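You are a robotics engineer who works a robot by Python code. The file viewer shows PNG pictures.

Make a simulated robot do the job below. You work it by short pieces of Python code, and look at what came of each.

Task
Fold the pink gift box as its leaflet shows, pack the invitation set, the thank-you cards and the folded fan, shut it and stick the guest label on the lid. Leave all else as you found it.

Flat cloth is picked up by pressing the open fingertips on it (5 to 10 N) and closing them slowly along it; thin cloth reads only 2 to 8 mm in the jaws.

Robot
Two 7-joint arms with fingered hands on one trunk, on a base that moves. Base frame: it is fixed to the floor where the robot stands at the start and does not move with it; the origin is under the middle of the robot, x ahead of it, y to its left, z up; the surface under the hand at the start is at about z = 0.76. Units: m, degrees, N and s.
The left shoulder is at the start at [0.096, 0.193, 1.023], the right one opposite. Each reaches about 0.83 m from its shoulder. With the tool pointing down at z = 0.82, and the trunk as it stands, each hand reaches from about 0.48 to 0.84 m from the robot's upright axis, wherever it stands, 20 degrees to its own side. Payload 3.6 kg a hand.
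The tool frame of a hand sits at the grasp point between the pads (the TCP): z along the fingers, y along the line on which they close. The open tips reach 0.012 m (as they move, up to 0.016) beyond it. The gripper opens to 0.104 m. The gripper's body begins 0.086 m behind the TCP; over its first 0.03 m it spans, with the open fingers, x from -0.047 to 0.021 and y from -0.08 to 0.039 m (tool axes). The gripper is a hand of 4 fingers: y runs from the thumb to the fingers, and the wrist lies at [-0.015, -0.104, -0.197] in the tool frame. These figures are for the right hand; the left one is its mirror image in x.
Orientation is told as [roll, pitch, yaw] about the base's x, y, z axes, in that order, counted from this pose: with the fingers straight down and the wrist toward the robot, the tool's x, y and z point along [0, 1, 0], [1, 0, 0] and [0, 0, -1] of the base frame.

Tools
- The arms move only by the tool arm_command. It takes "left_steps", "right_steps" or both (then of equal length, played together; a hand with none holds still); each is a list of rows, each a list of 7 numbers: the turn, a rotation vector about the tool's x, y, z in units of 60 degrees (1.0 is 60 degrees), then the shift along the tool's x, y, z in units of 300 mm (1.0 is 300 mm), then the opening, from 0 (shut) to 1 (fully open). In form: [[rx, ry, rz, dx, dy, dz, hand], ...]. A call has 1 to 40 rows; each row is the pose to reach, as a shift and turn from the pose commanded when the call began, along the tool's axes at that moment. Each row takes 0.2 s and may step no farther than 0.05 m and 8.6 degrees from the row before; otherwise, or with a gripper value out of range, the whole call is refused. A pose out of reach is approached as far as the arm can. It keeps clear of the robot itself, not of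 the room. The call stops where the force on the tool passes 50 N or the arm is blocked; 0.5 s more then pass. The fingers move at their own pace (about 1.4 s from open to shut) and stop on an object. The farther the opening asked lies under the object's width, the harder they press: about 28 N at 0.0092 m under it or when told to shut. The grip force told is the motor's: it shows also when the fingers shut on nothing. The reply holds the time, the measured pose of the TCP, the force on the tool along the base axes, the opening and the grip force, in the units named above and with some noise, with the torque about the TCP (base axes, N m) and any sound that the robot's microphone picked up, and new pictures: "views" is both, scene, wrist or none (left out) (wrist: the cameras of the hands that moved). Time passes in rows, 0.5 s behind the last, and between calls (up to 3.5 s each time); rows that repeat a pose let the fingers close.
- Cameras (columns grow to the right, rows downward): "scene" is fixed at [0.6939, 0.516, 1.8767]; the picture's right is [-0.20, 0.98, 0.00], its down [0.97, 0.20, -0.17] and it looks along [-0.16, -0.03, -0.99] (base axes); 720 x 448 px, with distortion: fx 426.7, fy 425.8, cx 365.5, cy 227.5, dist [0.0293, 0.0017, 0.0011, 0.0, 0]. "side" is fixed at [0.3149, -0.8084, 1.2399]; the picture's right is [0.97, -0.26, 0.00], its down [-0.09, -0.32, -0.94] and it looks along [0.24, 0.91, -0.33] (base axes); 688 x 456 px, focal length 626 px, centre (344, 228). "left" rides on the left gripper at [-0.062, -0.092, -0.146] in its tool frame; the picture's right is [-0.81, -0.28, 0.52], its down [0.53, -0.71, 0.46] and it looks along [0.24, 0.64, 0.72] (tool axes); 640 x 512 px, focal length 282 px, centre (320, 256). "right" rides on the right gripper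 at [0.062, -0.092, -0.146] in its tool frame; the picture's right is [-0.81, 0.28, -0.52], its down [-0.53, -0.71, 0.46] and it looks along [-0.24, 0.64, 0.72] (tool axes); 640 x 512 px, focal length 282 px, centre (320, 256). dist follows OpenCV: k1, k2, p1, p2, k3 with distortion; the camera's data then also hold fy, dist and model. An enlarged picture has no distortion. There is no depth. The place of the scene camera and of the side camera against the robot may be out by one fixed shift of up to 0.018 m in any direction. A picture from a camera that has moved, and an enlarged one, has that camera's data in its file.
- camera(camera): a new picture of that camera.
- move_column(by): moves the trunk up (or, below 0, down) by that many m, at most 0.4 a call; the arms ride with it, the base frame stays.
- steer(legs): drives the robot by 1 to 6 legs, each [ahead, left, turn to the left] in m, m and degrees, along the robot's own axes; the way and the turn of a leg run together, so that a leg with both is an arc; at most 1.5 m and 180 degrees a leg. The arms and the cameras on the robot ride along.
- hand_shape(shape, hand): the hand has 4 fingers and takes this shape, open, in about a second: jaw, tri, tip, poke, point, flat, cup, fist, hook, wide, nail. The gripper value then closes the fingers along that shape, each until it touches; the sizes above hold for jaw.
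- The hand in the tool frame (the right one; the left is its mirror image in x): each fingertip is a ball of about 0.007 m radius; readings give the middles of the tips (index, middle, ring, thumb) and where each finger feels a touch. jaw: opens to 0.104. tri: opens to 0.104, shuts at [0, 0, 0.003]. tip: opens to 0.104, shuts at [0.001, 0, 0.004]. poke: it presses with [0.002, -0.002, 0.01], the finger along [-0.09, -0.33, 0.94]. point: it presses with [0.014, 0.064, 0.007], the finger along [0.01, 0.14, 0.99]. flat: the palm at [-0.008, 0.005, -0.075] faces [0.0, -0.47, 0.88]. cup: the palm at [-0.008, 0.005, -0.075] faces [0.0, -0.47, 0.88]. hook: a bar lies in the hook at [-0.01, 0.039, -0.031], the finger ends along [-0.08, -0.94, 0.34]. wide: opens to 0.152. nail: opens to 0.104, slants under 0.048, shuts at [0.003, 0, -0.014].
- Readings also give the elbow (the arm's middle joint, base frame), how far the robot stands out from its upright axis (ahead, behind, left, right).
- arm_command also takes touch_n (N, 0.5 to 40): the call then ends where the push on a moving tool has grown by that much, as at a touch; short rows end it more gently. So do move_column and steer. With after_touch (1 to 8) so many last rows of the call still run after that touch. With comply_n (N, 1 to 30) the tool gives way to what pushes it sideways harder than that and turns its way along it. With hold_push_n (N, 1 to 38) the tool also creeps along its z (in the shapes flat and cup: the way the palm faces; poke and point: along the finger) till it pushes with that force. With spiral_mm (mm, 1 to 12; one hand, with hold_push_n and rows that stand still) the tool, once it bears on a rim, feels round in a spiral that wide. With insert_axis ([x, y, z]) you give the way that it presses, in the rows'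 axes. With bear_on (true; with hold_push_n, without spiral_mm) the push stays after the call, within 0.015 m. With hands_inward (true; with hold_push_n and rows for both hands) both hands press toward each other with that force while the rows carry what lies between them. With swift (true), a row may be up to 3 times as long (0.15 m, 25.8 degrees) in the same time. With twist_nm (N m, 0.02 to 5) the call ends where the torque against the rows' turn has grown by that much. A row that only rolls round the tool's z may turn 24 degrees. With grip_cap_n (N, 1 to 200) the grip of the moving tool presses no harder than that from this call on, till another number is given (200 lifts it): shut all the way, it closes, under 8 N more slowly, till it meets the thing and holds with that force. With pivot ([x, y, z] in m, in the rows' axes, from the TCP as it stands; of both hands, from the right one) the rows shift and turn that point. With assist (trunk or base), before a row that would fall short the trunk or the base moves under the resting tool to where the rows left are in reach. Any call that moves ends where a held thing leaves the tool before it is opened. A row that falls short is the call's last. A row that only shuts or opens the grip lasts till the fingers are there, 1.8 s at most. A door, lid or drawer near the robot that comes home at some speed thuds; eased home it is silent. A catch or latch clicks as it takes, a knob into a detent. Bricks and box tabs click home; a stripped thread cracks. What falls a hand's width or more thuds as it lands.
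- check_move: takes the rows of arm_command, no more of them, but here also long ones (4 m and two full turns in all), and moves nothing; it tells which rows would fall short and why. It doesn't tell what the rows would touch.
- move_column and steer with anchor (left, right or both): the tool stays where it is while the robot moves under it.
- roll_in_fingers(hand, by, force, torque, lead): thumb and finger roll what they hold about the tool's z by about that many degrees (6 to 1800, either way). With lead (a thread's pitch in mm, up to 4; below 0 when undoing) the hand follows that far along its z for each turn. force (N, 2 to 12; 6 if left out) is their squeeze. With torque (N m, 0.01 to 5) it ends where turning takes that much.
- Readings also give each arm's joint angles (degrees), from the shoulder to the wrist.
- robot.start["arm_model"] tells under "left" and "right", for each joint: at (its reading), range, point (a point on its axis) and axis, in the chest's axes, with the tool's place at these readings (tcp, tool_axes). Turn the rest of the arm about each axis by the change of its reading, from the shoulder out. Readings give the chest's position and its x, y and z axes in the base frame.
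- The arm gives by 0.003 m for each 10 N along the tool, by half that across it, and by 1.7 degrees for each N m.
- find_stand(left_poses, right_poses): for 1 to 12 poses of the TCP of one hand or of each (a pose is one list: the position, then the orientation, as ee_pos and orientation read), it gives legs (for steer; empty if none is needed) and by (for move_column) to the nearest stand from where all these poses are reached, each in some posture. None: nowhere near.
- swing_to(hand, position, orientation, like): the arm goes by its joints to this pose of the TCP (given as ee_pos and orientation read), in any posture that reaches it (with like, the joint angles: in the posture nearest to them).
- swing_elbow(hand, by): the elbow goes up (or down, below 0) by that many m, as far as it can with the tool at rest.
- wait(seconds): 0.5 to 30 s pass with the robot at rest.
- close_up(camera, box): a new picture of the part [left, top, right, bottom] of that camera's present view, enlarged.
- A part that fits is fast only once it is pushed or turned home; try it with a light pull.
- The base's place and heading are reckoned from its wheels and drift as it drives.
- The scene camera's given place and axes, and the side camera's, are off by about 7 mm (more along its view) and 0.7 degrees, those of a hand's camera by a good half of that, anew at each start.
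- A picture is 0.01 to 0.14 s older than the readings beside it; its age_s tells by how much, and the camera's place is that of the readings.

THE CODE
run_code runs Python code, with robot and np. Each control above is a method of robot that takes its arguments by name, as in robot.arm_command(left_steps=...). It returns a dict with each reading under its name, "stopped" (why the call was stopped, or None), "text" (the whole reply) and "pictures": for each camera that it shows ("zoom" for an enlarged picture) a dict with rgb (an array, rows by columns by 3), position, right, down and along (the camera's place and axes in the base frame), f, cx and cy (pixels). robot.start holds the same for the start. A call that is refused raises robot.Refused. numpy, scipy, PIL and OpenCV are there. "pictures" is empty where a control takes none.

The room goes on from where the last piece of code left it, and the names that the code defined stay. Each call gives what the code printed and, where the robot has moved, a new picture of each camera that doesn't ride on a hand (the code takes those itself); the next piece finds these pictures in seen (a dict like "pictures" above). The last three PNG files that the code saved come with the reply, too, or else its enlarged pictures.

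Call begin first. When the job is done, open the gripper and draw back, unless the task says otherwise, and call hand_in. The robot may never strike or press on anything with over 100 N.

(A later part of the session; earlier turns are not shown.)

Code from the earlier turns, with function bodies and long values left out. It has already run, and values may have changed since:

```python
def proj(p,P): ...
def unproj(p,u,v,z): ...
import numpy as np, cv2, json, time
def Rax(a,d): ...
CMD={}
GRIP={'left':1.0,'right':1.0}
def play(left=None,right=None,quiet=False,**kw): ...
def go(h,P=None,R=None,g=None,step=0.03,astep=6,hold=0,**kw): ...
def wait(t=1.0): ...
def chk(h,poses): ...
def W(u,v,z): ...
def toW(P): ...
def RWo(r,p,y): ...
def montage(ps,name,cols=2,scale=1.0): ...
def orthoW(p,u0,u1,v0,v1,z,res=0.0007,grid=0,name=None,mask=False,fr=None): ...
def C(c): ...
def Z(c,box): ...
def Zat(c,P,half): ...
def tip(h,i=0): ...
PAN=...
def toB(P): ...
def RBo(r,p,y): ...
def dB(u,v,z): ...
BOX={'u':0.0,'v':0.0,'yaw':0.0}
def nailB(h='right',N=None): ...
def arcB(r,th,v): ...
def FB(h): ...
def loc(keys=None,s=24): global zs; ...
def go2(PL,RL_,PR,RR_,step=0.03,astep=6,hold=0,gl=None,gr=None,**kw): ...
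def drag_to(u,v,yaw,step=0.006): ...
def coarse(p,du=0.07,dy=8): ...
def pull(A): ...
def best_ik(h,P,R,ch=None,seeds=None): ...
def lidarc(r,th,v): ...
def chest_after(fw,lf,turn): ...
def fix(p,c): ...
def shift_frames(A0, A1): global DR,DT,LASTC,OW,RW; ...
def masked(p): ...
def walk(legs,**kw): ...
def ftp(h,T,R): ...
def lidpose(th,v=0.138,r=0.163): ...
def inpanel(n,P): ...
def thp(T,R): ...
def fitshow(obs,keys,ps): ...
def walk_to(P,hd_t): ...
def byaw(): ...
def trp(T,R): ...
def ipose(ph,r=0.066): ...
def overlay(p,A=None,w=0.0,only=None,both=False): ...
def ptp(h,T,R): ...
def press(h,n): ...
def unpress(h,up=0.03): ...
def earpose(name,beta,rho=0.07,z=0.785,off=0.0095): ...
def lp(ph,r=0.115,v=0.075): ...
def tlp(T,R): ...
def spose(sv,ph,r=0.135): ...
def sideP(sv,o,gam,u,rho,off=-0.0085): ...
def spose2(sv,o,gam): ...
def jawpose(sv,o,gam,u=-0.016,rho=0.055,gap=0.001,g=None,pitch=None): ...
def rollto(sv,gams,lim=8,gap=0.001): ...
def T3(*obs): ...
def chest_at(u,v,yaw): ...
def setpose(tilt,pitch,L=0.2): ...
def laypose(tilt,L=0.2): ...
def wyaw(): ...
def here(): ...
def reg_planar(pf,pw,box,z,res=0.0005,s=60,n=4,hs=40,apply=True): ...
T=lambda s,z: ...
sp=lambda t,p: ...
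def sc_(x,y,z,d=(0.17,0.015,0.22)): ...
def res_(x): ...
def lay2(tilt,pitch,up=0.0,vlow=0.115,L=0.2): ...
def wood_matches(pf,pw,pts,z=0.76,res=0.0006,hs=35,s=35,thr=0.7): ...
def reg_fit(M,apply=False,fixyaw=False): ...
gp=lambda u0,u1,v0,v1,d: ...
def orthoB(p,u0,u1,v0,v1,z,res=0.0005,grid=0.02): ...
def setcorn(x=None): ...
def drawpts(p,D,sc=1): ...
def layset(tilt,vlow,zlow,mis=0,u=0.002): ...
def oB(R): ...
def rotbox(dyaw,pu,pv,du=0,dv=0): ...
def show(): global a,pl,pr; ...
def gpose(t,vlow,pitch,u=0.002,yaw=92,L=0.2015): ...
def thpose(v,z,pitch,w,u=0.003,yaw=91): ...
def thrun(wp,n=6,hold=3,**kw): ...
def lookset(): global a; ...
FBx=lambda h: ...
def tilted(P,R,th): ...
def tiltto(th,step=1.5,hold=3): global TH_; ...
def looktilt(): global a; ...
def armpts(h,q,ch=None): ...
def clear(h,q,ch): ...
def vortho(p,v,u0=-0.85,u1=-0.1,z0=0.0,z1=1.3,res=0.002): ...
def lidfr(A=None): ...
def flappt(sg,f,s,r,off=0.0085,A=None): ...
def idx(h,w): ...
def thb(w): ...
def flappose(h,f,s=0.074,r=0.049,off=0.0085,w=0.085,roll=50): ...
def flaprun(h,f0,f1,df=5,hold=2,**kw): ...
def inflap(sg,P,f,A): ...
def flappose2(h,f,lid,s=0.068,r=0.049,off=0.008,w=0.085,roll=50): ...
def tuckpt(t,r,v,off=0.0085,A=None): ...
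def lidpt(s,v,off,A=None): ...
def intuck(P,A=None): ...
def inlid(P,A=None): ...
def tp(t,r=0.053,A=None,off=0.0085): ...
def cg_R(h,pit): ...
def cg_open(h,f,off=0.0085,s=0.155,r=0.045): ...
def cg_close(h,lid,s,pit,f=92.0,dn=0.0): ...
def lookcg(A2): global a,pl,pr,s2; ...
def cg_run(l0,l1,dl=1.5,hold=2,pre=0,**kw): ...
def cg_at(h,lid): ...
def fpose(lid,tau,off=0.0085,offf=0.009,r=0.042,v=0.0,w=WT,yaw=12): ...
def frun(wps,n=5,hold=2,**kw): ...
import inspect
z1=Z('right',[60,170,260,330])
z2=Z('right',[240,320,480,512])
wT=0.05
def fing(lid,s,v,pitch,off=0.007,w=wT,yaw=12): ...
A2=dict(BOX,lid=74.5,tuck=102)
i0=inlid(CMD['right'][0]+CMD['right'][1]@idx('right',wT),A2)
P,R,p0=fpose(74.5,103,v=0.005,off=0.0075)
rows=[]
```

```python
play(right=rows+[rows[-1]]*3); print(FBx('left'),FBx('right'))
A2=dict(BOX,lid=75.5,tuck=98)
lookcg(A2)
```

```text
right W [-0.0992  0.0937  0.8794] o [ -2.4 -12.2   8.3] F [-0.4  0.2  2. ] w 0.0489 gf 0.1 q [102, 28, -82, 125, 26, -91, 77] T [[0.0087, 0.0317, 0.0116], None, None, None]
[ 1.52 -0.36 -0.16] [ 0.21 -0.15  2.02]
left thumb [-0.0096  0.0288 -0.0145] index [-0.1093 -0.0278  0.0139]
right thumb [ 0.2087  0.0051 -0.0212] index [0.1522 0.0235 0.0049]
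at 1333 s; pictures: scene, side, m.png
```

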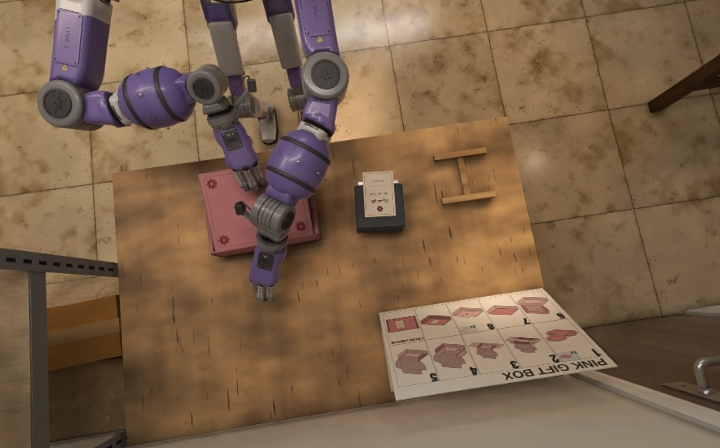

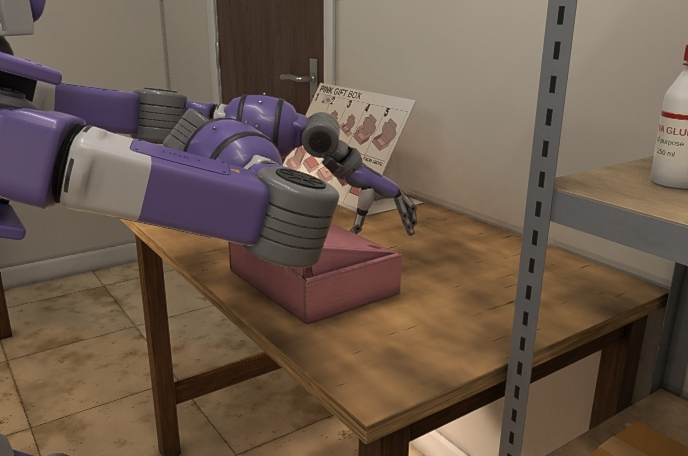

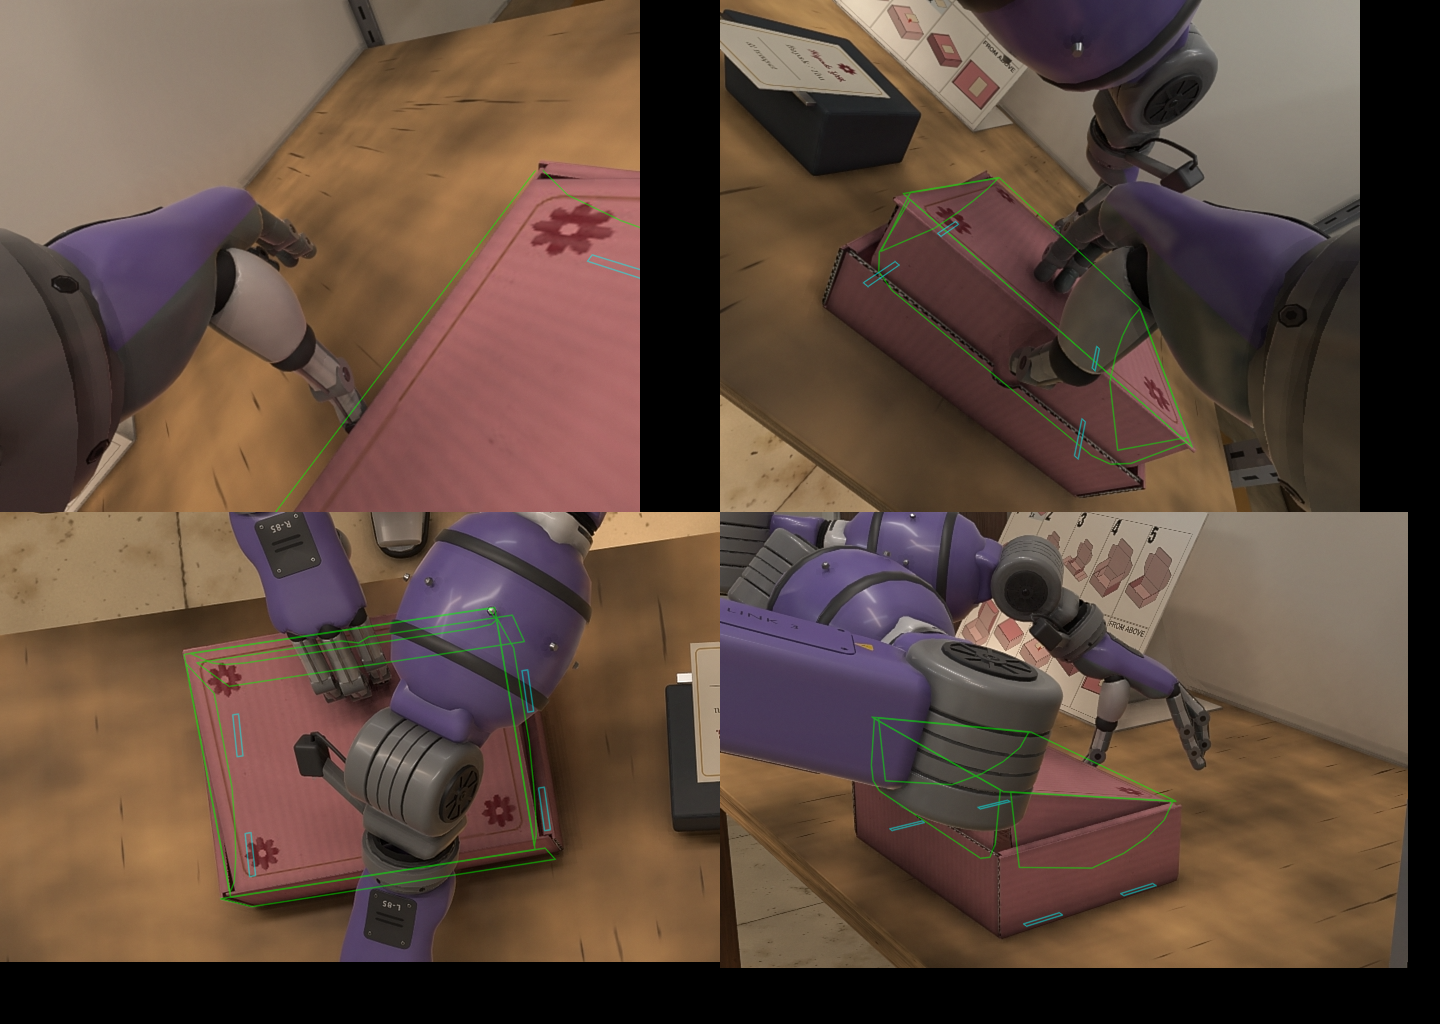

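```python
rotbox(-1.0,0.0967,-0.12,-0.001,0)
go('left',CMD['left'][0]+dB(0.004,0,0),step=0.002,hold=1)
A2=dict(BOX,lid=75.5); i0=inlid(CMD['right'][0]+CMD['right'][1]@idx('right',wT),A2); print(i0)
rows=[]
for k in range(1,9):
    P,R=fing(75.5+(83-75.5)*k/8,i0[0],i0[1],-12,off=0.007,yaw=13)
    rows.append((P,R,GRIP['right']))
play(right=rows+[rows[-1]]*3); print(FBx('left'),FBx('right'))
A2=dict(BOX,lid=83,tuck=94)
lookcg(A2)
```

```text
left W [0.1392 0.0698 0.822 ] o [ -0.   -3.2 -29. ] F [ 0.2 -0.4 -0.2] w 0.0982 gf 0.1 q [110, 7, -84, 41, 71, -44, 13] T None
[0.1538 0.0219 0.0066]
right W [-0.1051  0.0945  0.8601] o [ -2.6 -11.7   8.4] F [-0.   0.2  1.7] w 0.0497 gf 0.1 q [100, 28, -83, 124, 23, -90, 77] T [[0.0105, 0.0337, 0.0118], None, None, None]
[ 0.06 -0.25 -0.14] [ 0.19 -0.03  2.28]
left thumb [-0.0118  0.0286 -0.017 ] index [-0.1124 -0.0259  0.0014]
right thumb [ 0.2143  0.0017 -0.0135] index [0.1549 0.0209 0.0062]
at 1337 s; pictures: scene, side, m.png
```

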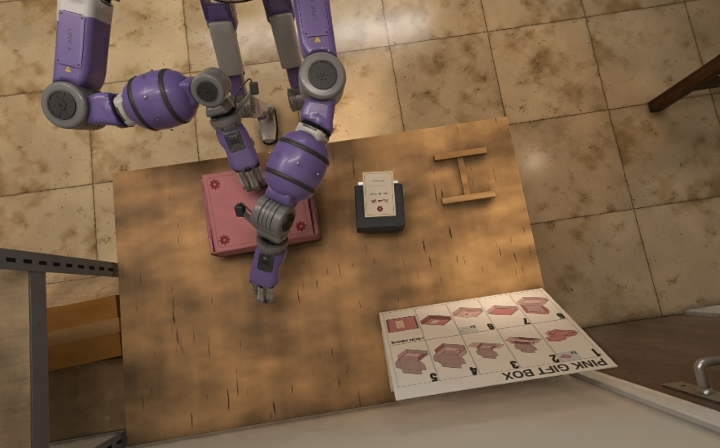

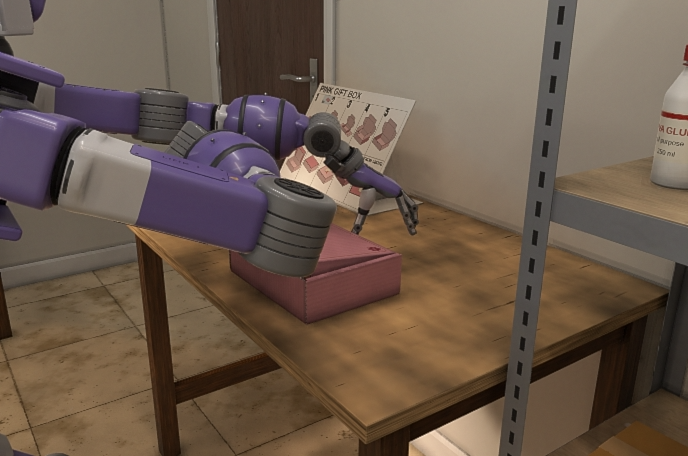

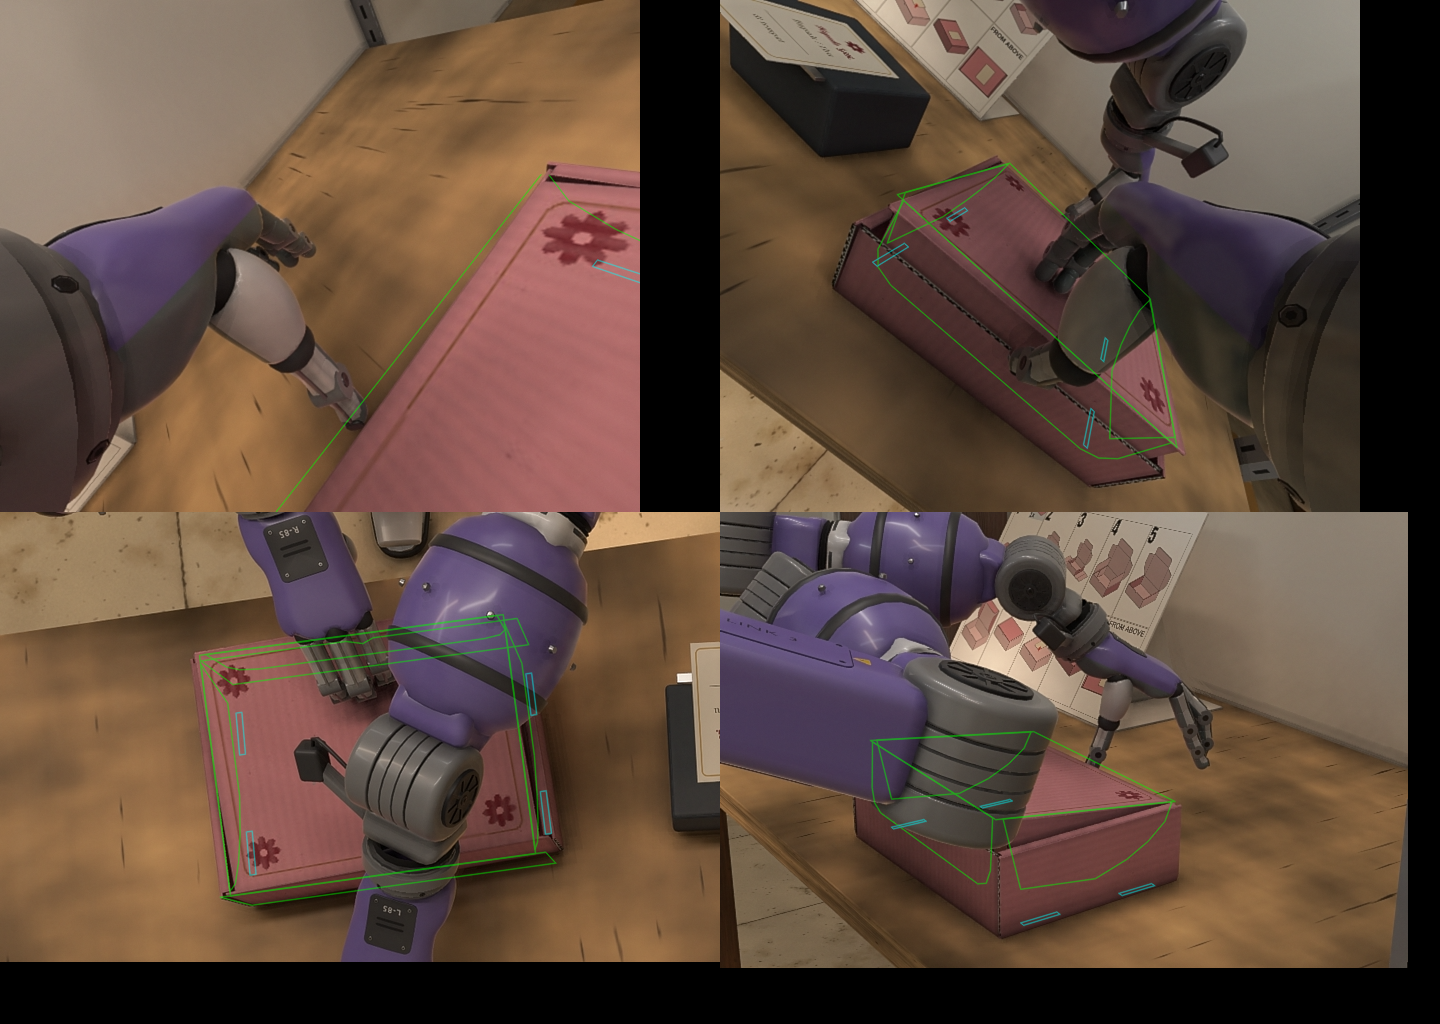

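```python
rotbox(2.4,0.0967,-0.12,0,0)
A2=dict(BOX,lid=83); i0=inlid(CMD['right'][0]+CMD['right'][1]@idx('right',wT),A2); print(i0)
rows=[]
for k in range(1,13):
    P,R=fing(83+(91-83)*k/12,i0[0],i0[1],-12,off=0.007,yaw=10.6)
    rows.append((P,R,GRIP['right']))
play(right=rows,touch_n=4)
wait(1.0); print(FBx('left'),FBx('right'))
print(toB(tip('right',0)))
A2=dict(BOX,lid=90,tuck=90)
lookcg(A2)
```

```text
[0.1478 0.0281 0.0078]
right W [-0.1073  0.096   0.8376] o [ -2.1 -12.    8.3] F [1.2 0.1 2. ] w 0.0505 gf 0.1 q [98, 28, -86, 124, 20, -88, 79] T [[0.0093, 0.0335, 0.0119], None, None, None]
[ 0.09 -0.19  0.01] [0.49 0.25 1.9 ]
[-0.0522  0.0286  0.8401]
left thumb [-0.0159  0.0278 -0.0182] index [-0.1158 -0.0305 -0.0123]
right thumb [ 0.2109  0.0122 -0.0099] index [0.1489 0.0286 0.0027]
at 1340 s; pictures: scene, side, m.png
```

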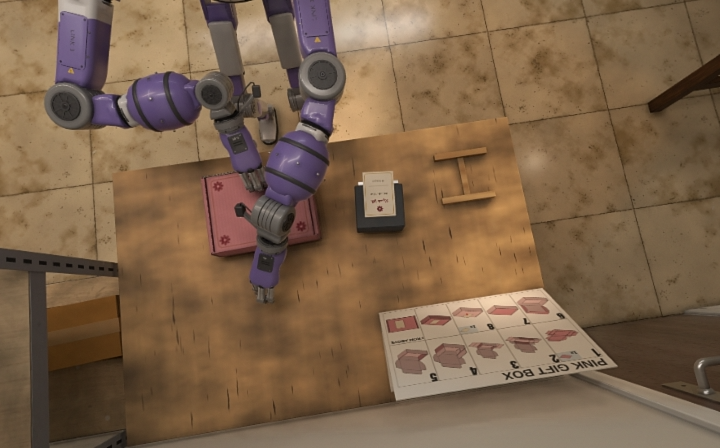

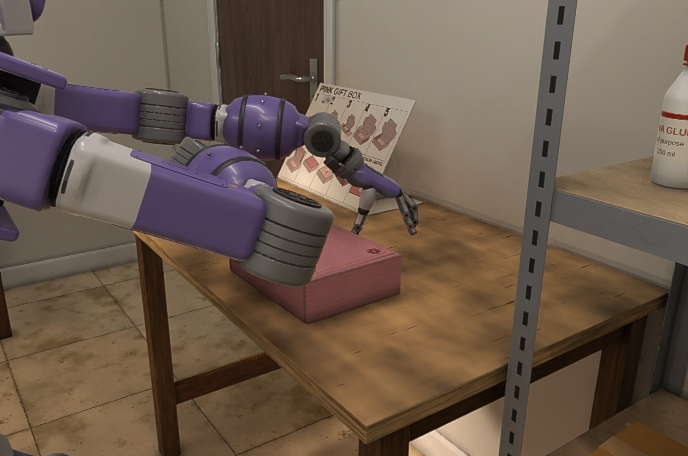

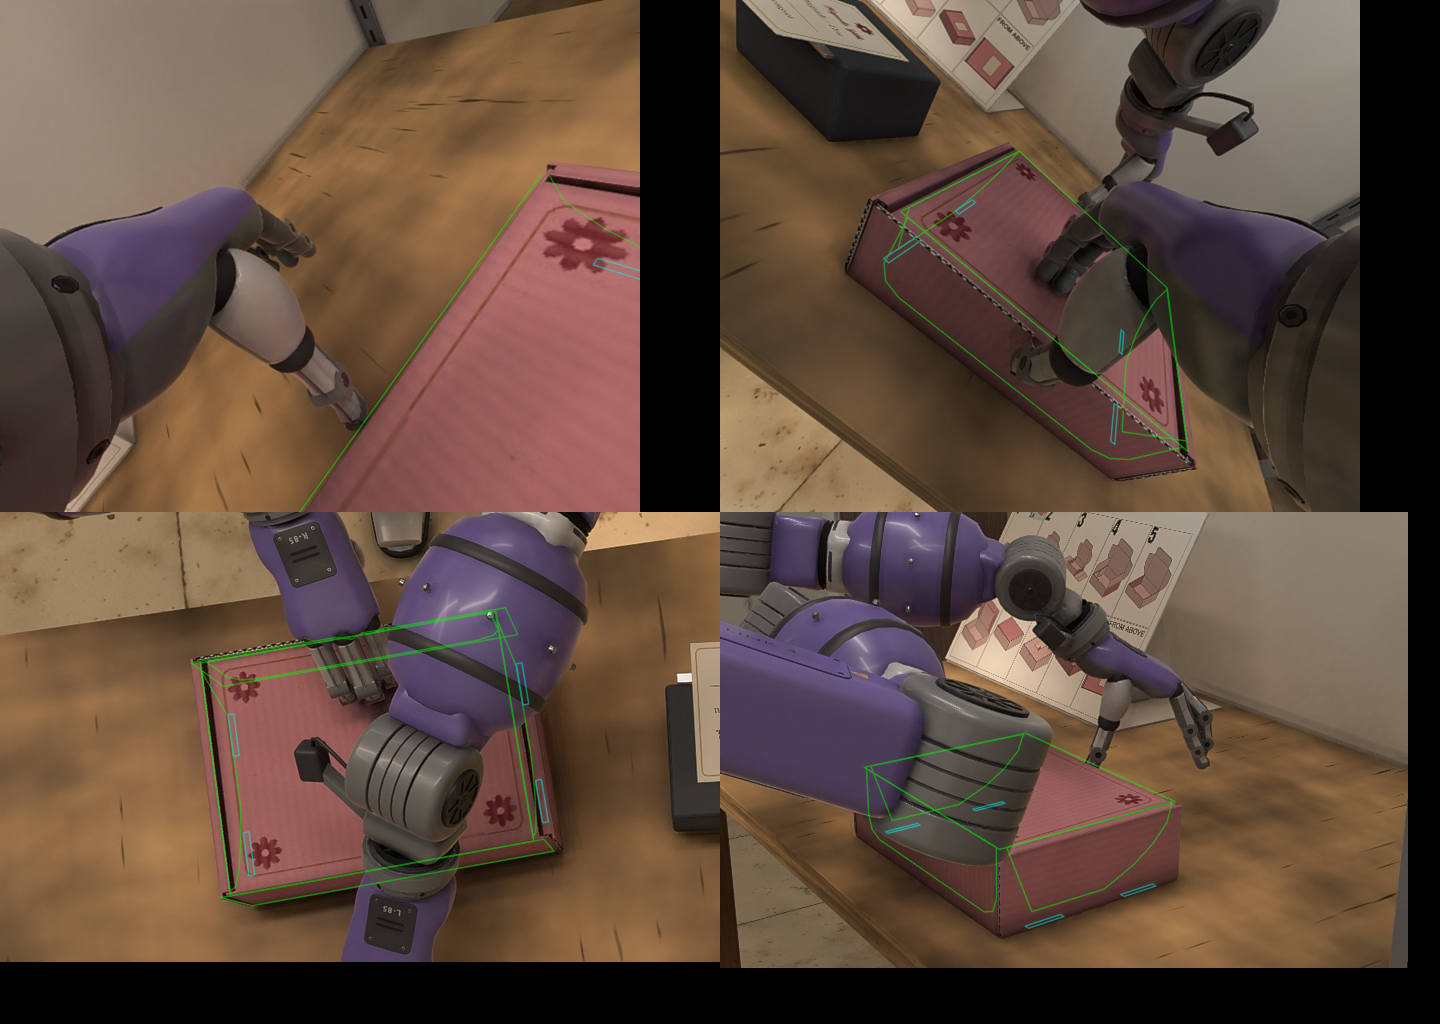

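```python
for k in range(4):
    go('right',CMD['right'][0]-[0,0,0.001],step=0.001,hold=3,quiet=True)
    F=FBx('right'); print(k,F,toB(tip('right',0)))
    if F[2]>4.5: break
wait(5); print(FBx('right'))
```

```text
0 [-0.01  1.02  2.37] [-0.0511  0.0269  0.841 ]
1 [-0.34  0.44  2.93] [-0.0524  0.0277  0.84  ]
2 [-0.32  0.7   4.66] [-0.0525  0.028   0.8401]
[-0.79 -0.04  4.78]
at 1348 s; pictures: scene, side
```

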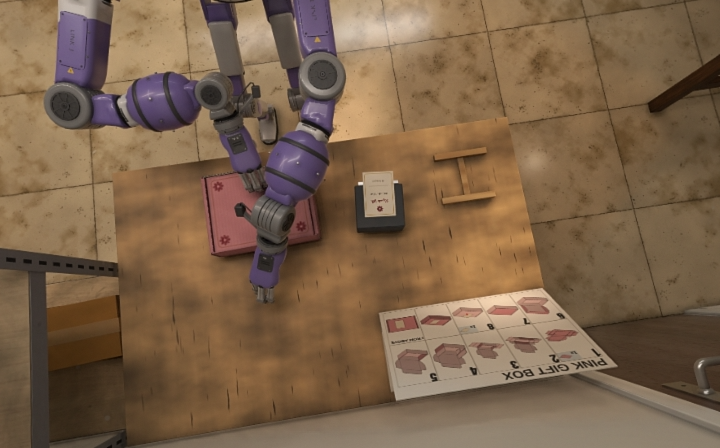

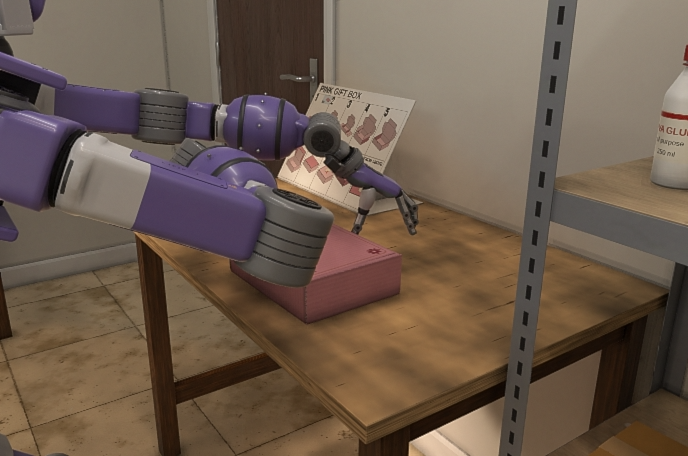

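```python
pr0=C('right'); a0=Z('scene',[140,130,370,275])
for dz in (0.004,0.003,0.003,0.005):
    go('right',CMD['right'][0]+[0,0,dz],step=0.002,hold=3,quiet=True)
    print(FBx('right'),toB(tip('right',0)))
go('right',CMD['right'][0]+[0,0,0.02],step=0.005,hold=3)
wait(3)
A2=dict(BOX,lid=90,tuck=90)
pl=C('left'); pr=C('right'); a=Z('scene',[140,130,370,275]); s2=Z('side',[240,180,440,340])
montage([pl,pr,a,s2],'m.png',2)
```

```text
[-0.38 -0.45 -0.1 ] [-0.0512  0.0259  0.8413]
[-0.41  0.25  0.11] [-0.0525  0.0279  0.8448]
[-0.08 -0.37 -0.19] [-0.0525  0.0262  0.8486]
[-0.21 -0.28  0.06] [-0.052   0.0268  0.8524]
right W [-0.1068  0.0954  0.8686] o [ -2.1 -11.7   8.3] F [ 0.5 -0.2  0.4] w 0.0502 gf 0.1 q [100, 28, -82, 126, 24, -92, 77] T None
at 1358 s; pictures: scene, side, m.png
```

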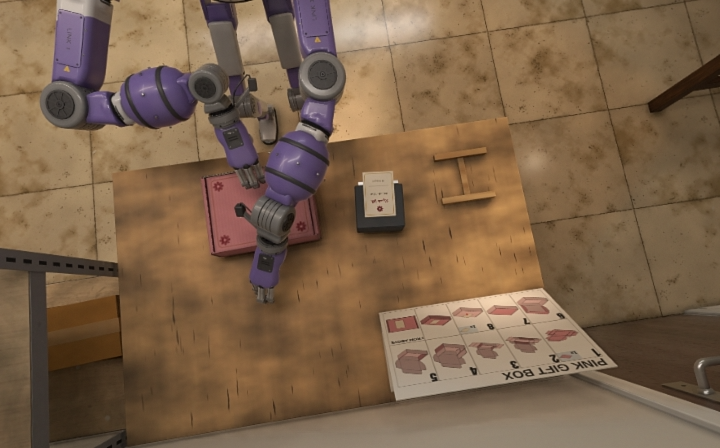

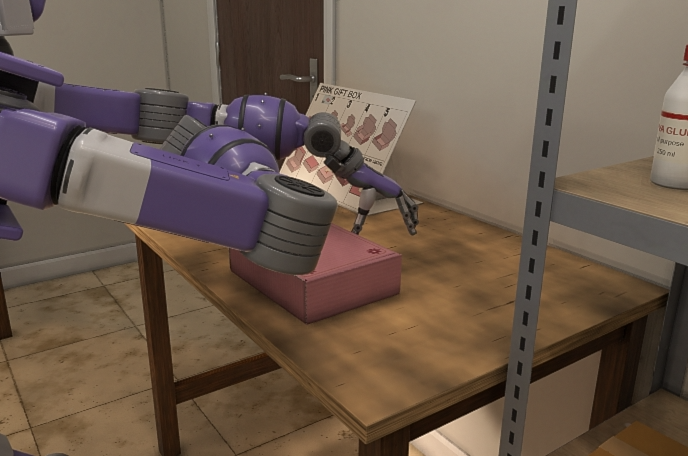

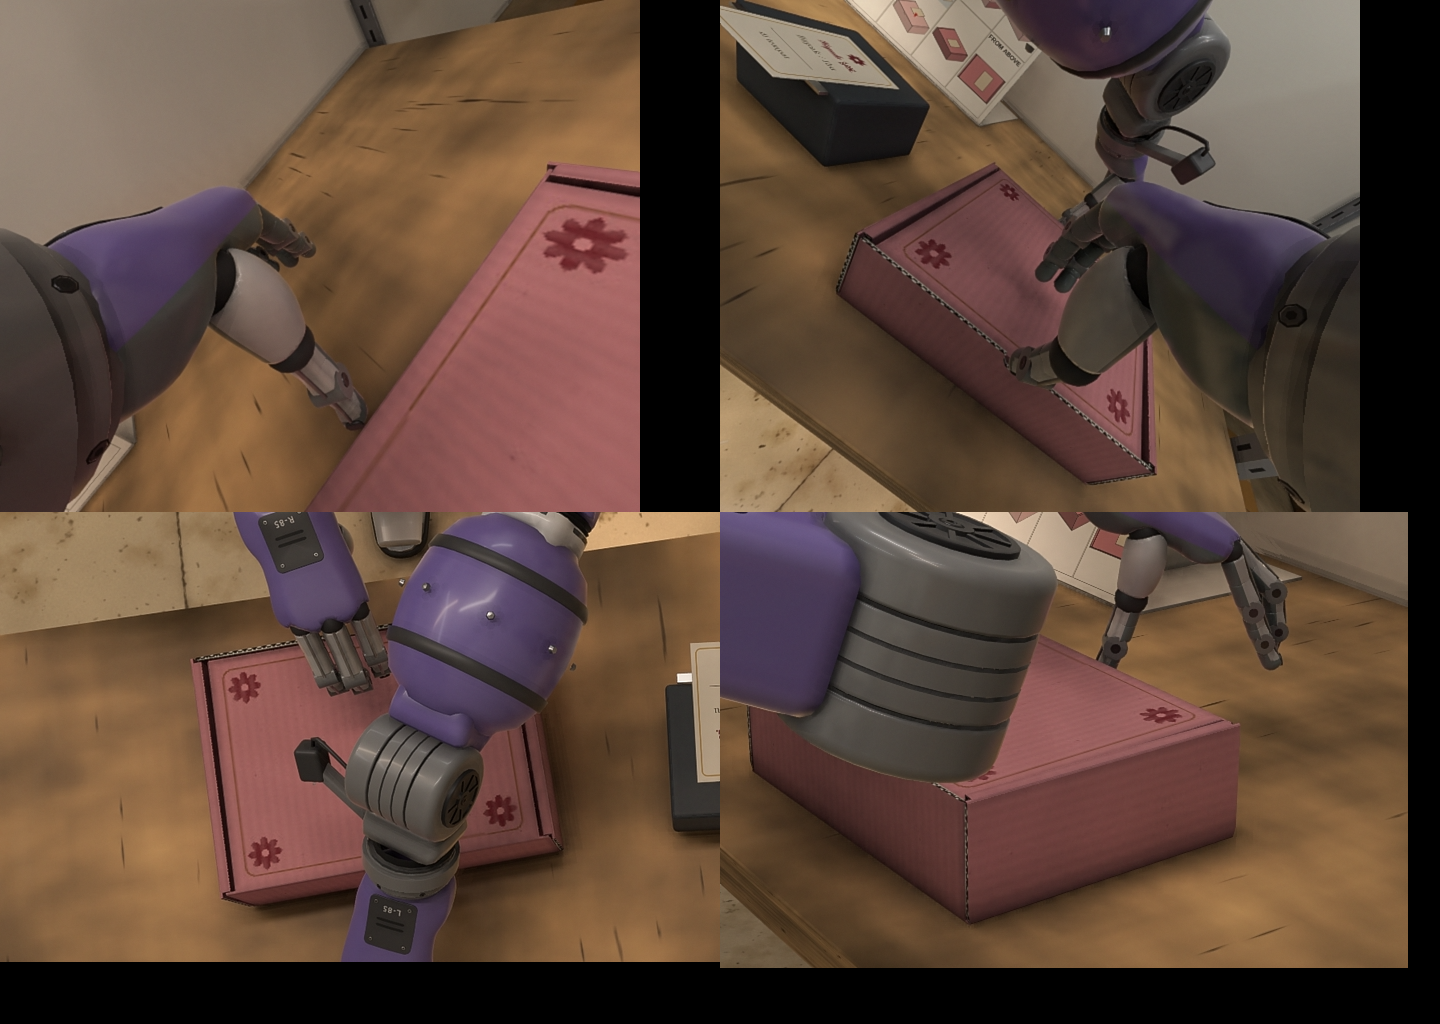

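```python
BOX['lid']=91; BOX['tuck']=90
go('right',W(-0.14,0.0,0.93),RWo(0,-10,10),step=0.02)
go('right',W(-0.14,-0.15,0.96),RWo(0,-10,0),step=0.03)
P=toW(CMD['left'][0]); print(P)
go('left',W(P[0]+0.002,P[1],0.87),step=0.01)
go('left',W(P[0]-0.01,P[1]+0.02,0.93),step=0.02)
print(chk('left',[(W(0.0,0.25,0.96),RWo(0,-10,-10),1.0),(W(-0.08,0.42,0.97),RWo(0,-20,0),1.0)]))
```

```text
right W [-0.1421 -0.0006  0.9318] o [  0.1 -10.3   9.6] F [-0.4 -0.6  0.7] w 0.0502 gf 0.1 q [106, 50, -73, 140, 41, -86, 71] T None
right W [-0.1405 -0.1484  0.9577] o [  0.3 -10.2  -0.3] F [-0.2  0.1 -0.6] w 0.0502 gf 0.0 q [105, 77, -66, 139, 53, -72, 61] T None
[0.1404 0.0722 0.8231]
left W [0.1424 0.0705 0.8708] o [ -0.   -3.1 -28.9] F [-0.1  0.8  0.2] w 0.0982 gf 0.0 q [114, 8, -82, 44, 71, -50, 14] T None
left W [0.1305 0.0918 0.9286] o [  0.   -3.2 -28.9] F [ 0.7 -0.1  0.2] w 0.0982 gf 0.1 q [119, 15, -80, 55, 71, -57, 18] T None
every row is in reach
left fingertips at the last pose, as now bent (base frame): [[0.385, 0.53, 0.985], [0.38, 0.547, 0.984], [0.372, 0.562, 0.988], [0.282, 0.492, 0.947]]
at 1363 s; pictures: scene, side
```

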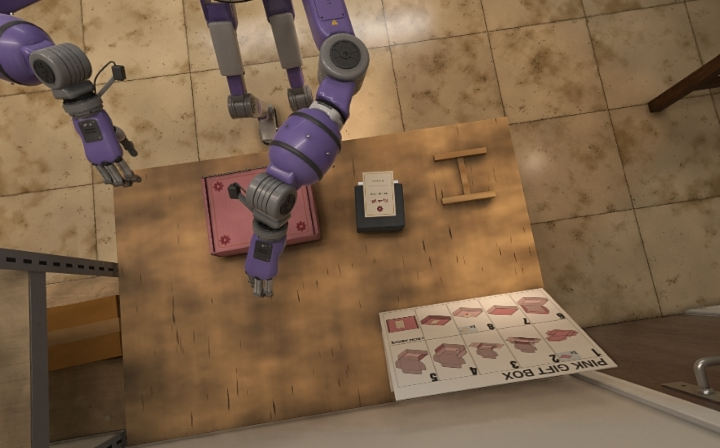

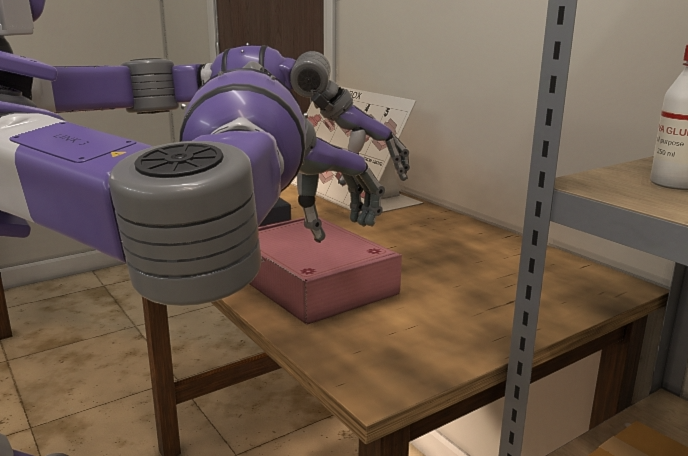

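```python
go('left',W(0.02,0.25,0.96),RWo(0,-10,-10),step=0.03)
go('left',W(-0.08,0.30,0.97),RWo(0,-20,0),step=0.03,hold=2)
pl=C('left')
a=Z('scene',[378,295,458,345]); b=Z('scene',[415,292,505,348]); c=Z('scene',[335,160,425,240])
montage([pl,a,b,c],'m.png',2)
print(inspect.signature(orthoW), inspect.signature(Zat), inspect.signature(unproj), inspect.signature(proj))
```

```text
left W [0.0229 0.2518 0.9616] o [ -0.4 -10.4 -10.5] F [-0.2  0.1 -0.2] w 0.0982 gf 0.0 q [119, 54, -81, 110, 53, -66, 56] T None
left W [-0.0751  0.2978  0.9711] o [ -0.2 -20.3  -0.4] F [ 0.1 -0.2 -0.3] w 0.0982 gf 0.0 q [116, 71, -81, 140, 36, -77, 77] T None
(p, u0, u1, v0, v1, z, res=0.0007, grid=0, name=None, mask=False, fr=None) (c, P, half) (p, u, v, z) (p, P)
at 1367 s; pictures: scene, side, m.png
```

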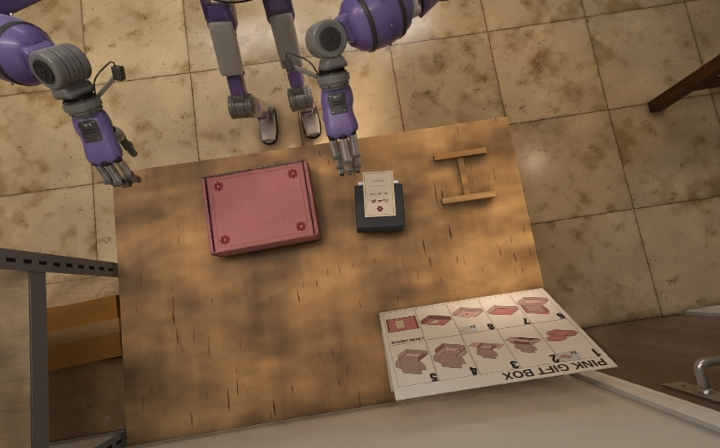

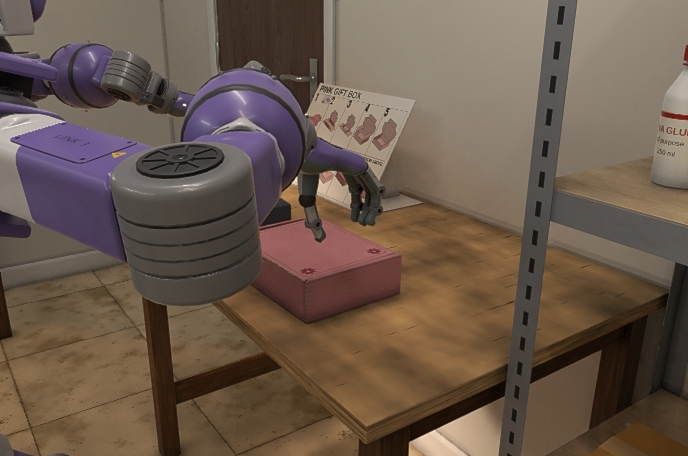

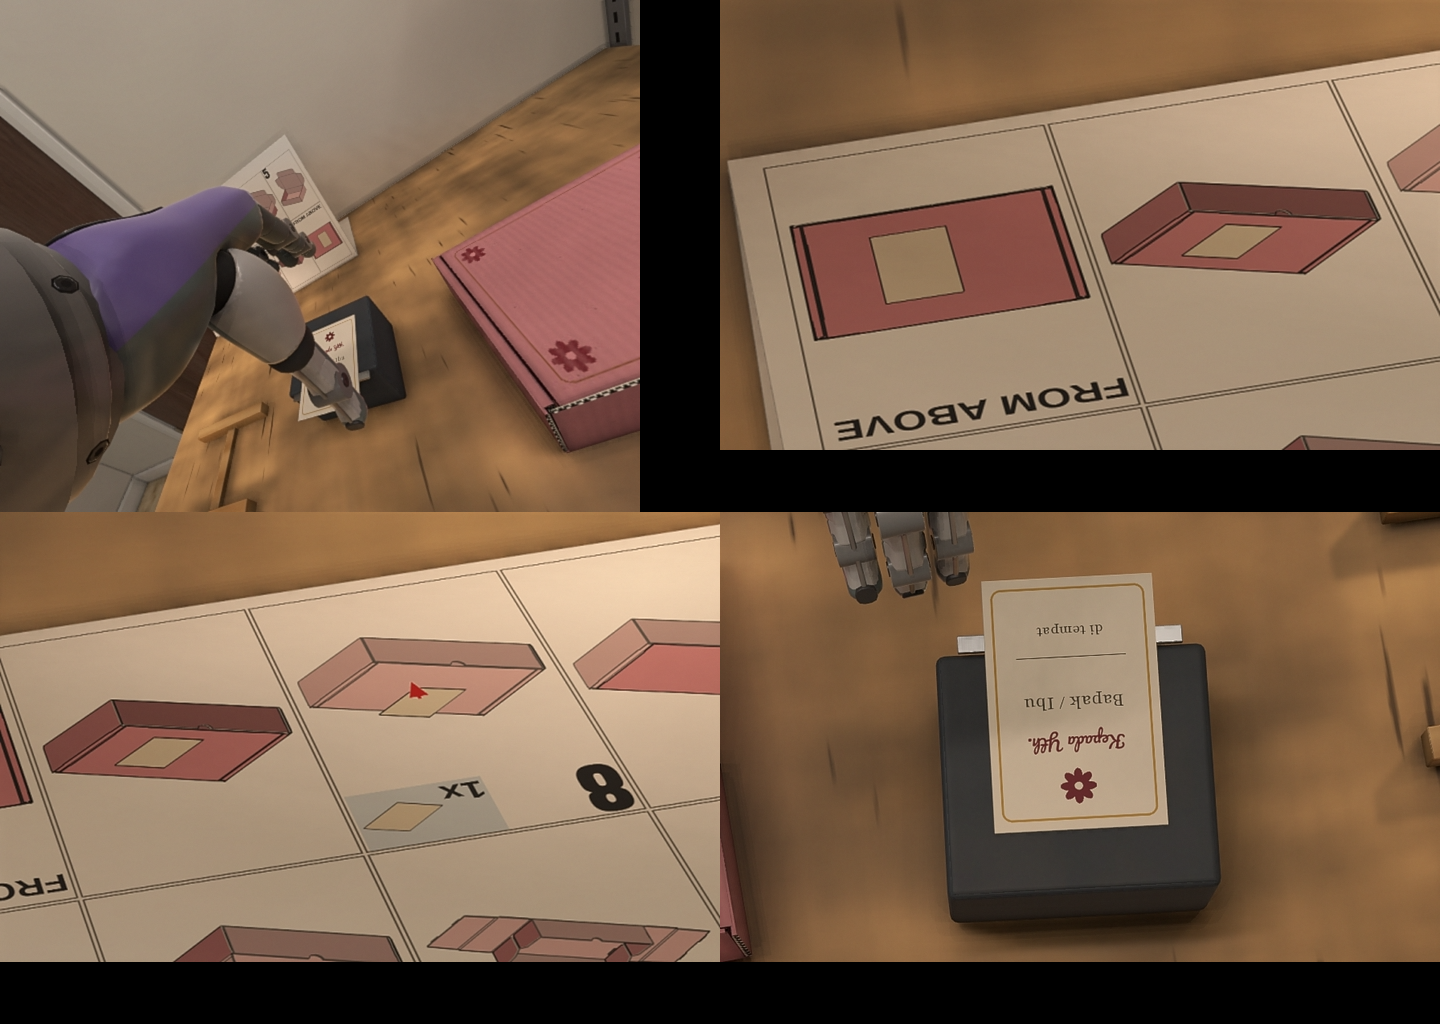

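```python
import cv2
from PIL import Image
a=Z('scene',[382,308,422,338]); b=Z('scene',[415,305,455,335])
print(a['rgb'].shape)
Image.fromarray(np.hstack([cv2.resize(x['rgb'][::-1,::-1],None,fx=1.2,fy=1.2,interpolation=cv2.INTER_CUBIC) for x in (a,b)])).save('m.png')
ia=a['rgb'][::-1,::-1].copy(); ib=b['rgb'][::-1,::-1].copy()
def quad(mask):
    n,lab,stt,_=cv2.connectedComponentsWithStats(mask.astype(np.uint8))
    k=1+np.argmax(stt[1:,4]); cs,_=cv2.findContours((lab==k).astype(np.uint8),cv2.RETR_EXTERNAL,cv2.CHAIN_APPROX_NONE)
    c=cv2.convexHull(cs[0]); return cv2.approxPolyDP(c,6,True)[:,0]
for im in (ia,ib):
    f=im.astype(float); r,g,bb=f[...,0],f[...,1],f[...,2]
    red=(r>1.55*g)&(g<1.35*bb)|(r<70)
    red=cv2.morphologyEx(red.astype(np.uint8),cv2.MORPH_CLOSE,np.ones((5,5)))
    q=quad(red); print(q.tolist())
    m=np.zeros(red.shape,np.uint8); cv2.fillConvexPoly(m,q,1); m=cv2.erode(m,np.ones((9,9)))
    print(quad((m>0)&(red==0)).tolist())
print(PAN)
```

```text
(450, 720, 3)
[[562, 78], [602, 268], [166, 334], [106, 149]]
[[442, 140], [468, 249], [345, 267], [315, 159]]
[[114, 238], [238, 144], [562, 161], [578, 203], [451, 296], [141, 282]]
[[438, 175], [374, 225], [285, 221], [351, 170]]
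{'base': (None, None, None, [(0.096, 0.1315), (0.096, -0.1315), (-0.096, -0.1315), (-0.096, 0.1315)]), 'F': ('base', (-0.096, 0), (-1, 0), [(-0.096, 0.128), (-0.17, 0.128), (-0.17, 0.011), (-0.159, 0), (-0.17, -0.011), (-0.17, -0.128), (-0.096, -0.128)]), 'B': ('base', (0.096, 0), (1, 0), [(0.096, 0.128), (0.1706, 0.128), (0.1706, -0.128), (0.096, -0.128)]), 'eFL': ('F', (0, 0.128), (0, 1), [(-0.099, 0.128), (-0.099, 0.216), (-0.103, 0.22), (-0.152, 0.22), (-0.163, 0.195), (-0.168, 0.128)]), 'eFR': ('F', (0, -0.128), (0, -1), [(-0.099, -0.128), (-0.099, -0.216), (-0.103, -0.22), (-0.152, -0.22), (-0.163, -0.195), (-0.168, -0.128)]), 'eBL': ('B', (0, 0.128), (0, 1), [(0.099, 0.128), (0.099, 0.216), (0.103, 0.22), (0.152, 0.22), (0.163, 0.195), (0.168, 0.128)]), 'eBR': ('B', (0, -0.128), (0, -1), [(0.099, -0.128), (0.099, -0.216), (0.103, -0.22), (0.152, -0.22), (0.163, -0.195), (0.168, -0.128)]), 'lid': ('B', (0.1706, 0), (1, 0), [(0.1706, 0.12), (0.361, 0.12), (0.361, -0.12), (0.1706, -0.12)]), 'tuck': ('lid', (0.361, 0), (1, 0), [(0.361, 0.115), (0.408, 0.115), (0.422, 0.109), (0.428, 0.095), (0.428, -0.095), (0.422, -0.109), (0.408, -0.115), (0.361, -0.115)]), 'fL': ('lid', (0, 0.12), (0, 1), [(0.174, 0.12), (0.18, 0.138), (0.197, 0.155), (0.22, 0.17), (0.253, 0.184), (0.331, 0.184), (0.354, 0.12)]), 'fR': ('lid', (0, -0.12), (0, -1), [(0.174, -0.12), (0.18, -0.138), (0.197, -0.155), (0.22, -0.17), (0.253, -0.184), (0.331, -0.184), (0.354, -0.12)]), 'oL': ('base', (0, 0.1315), (0, 1), [(0.098, 0.1315), (0.098, 0.2055), (-0.098, 0.2055), (-0.098, 0.1315)]), 'sL': ('oL', (0, 0.2055), (0, 1), [(0.094, 0.2055), (0.094, 0.2125), (-0.094, 0.2125), (-0.094, 0.2055)]), 'iL': ('sL', (0, 0.2125), (0, 1), [(0.094, 0.2125), (0.092, 0.2825), (0.068, 0.2825), (0.067, 0.2855), (0.037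, 0.2855), (0.036, 0.2825), (-0.036, 0.2825), (-0.037, 0.2855), (-0.067, 0.2855), (-0.068, 0.2825), (-0.092, 0.2825), (-0.094, 0.2125)]), 'oR': ('base', (0, -0.1315), (0, -1), [(0.098, -0.1315), (0.098, -0.2055), (-0.098, -0.2055), (-0.098, -0.1315)]), 'sR': ('oR', (0, -0.2055), (0, -1), [(0.094, -0.2055), (0.094, -0.2125), (-0.094, -0.2125), (-0.094, -0.2055)]), 'iR': ('sR', (0, -0.2125), (0, -1), [(0.094, -0.2125), (0.092, -0.2825), (0.068, -0.2825), (0.067, -0.2855), (0.037, -0.2855), (0.036, -0.2825), (-0.036, -0.2825), (-0.037, -0.2855), (-0.067, -0.2855), (-0.068, -0.2825), (-0.092, -0.2825), (-0.094, -0.2125)])}
at 1367 s; pictures: m.png
```

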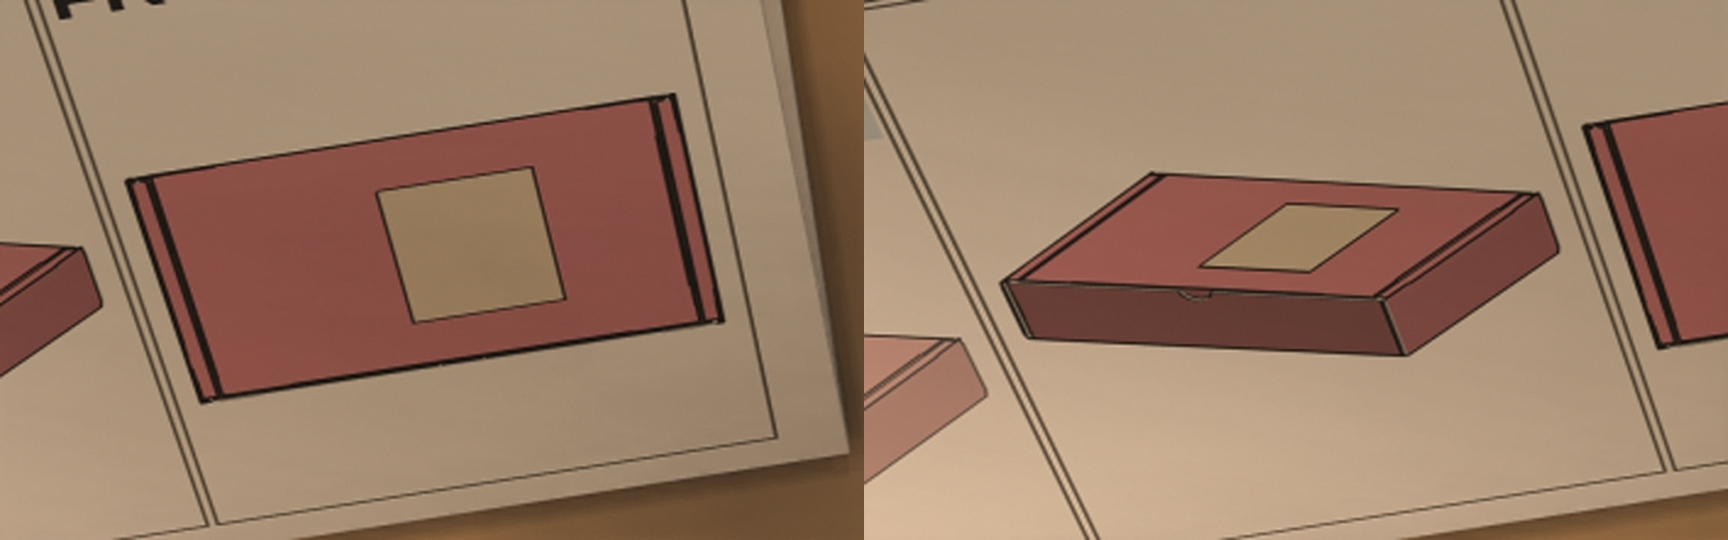

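```python
src=np.float32([[105.5,149],[562.5,78],[603,268.5],[166.5,335.5]]); dst=np.float32([[0.0978,0.1335],[0.0978,-0.1335],[-0.0978,-0.1335],[-0.0978,0.1335]])
H=cv2.getPerspectiveTransform(src,dst)
L=cv2.perspectiveTransform(np.float32([[[376.5/1.2,192/1.2],[532/1.2,167/1.2],[566/1.2,298.5/1.2],[414/1.2,323.5/1.2]]]),H)[0]
print(L.round(4),L.mean(0))
src=np.float32([[1152,173],[1538,194],[1388,299],[1002,283]]); H2=cv2.getPerspectiveTransform(src,dst)
L2=cv2.perspectiveTransform(np.float32([[[1286,204],[1398,210],[1311,272],[1199,266.5]]]),H2)[0]
print(L2.round(4),L2.mean(0))
a=Z('scene',[190,150,335,265]); c=Z('scene',[340,160,420,240])
o1=orthoB(a,-0.13,0.13,-0.16,0.16,0.836,0.0004,0.02)
o2=orthoW(c,-0.09,0.11,0.28,0.47,0.835,0.0003,0.01)
montage([overlay(a,BOX,only=['lid','sL','sR']),o1,o2],'m.png',3)
```

```text
[[ 0.0561  0.0183]
 [ 0.0569 -0.0582]
 [-0.0566 -0.0591]
 [-0.058   0.0178]] [-0.0004 -0.0203]
[[ 0.0584  0.0225]
 [ 0.058  -0.0557]
 [-0.0559 -0.0559]
 [-0.0549  0.0225]] [ 0.0014 -0.0167]
at 1367 s; pictures: none, as the robot has not moved
```

```python
print(type(o1),getattr(o1,'shape',None),type(o2),getattr(o2,'shape',None))
montage([overlay(a,BOX,only=['lid','sL','sR']),o1,o2],'m2.png',3)
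import os; print(os.path.getsize('m2.png'), Image.open('m2.png').size)
```

```text
<class 'numpy.ndarray'> (650, 800, 3) <class 'numpy.ndarray'> (667, 634, 3)
1224975 (2400, 667)
at 1367 s; pictures: none, as the robot has not moved
```

```python
montage([o1,o2],'m.png',2)
Image.fromarray(overlay(a,BOX,only=['lid','sL','sR'])).save('m3.png')
```

```text
at 1367 s; pictures: m.png, m3.png
```

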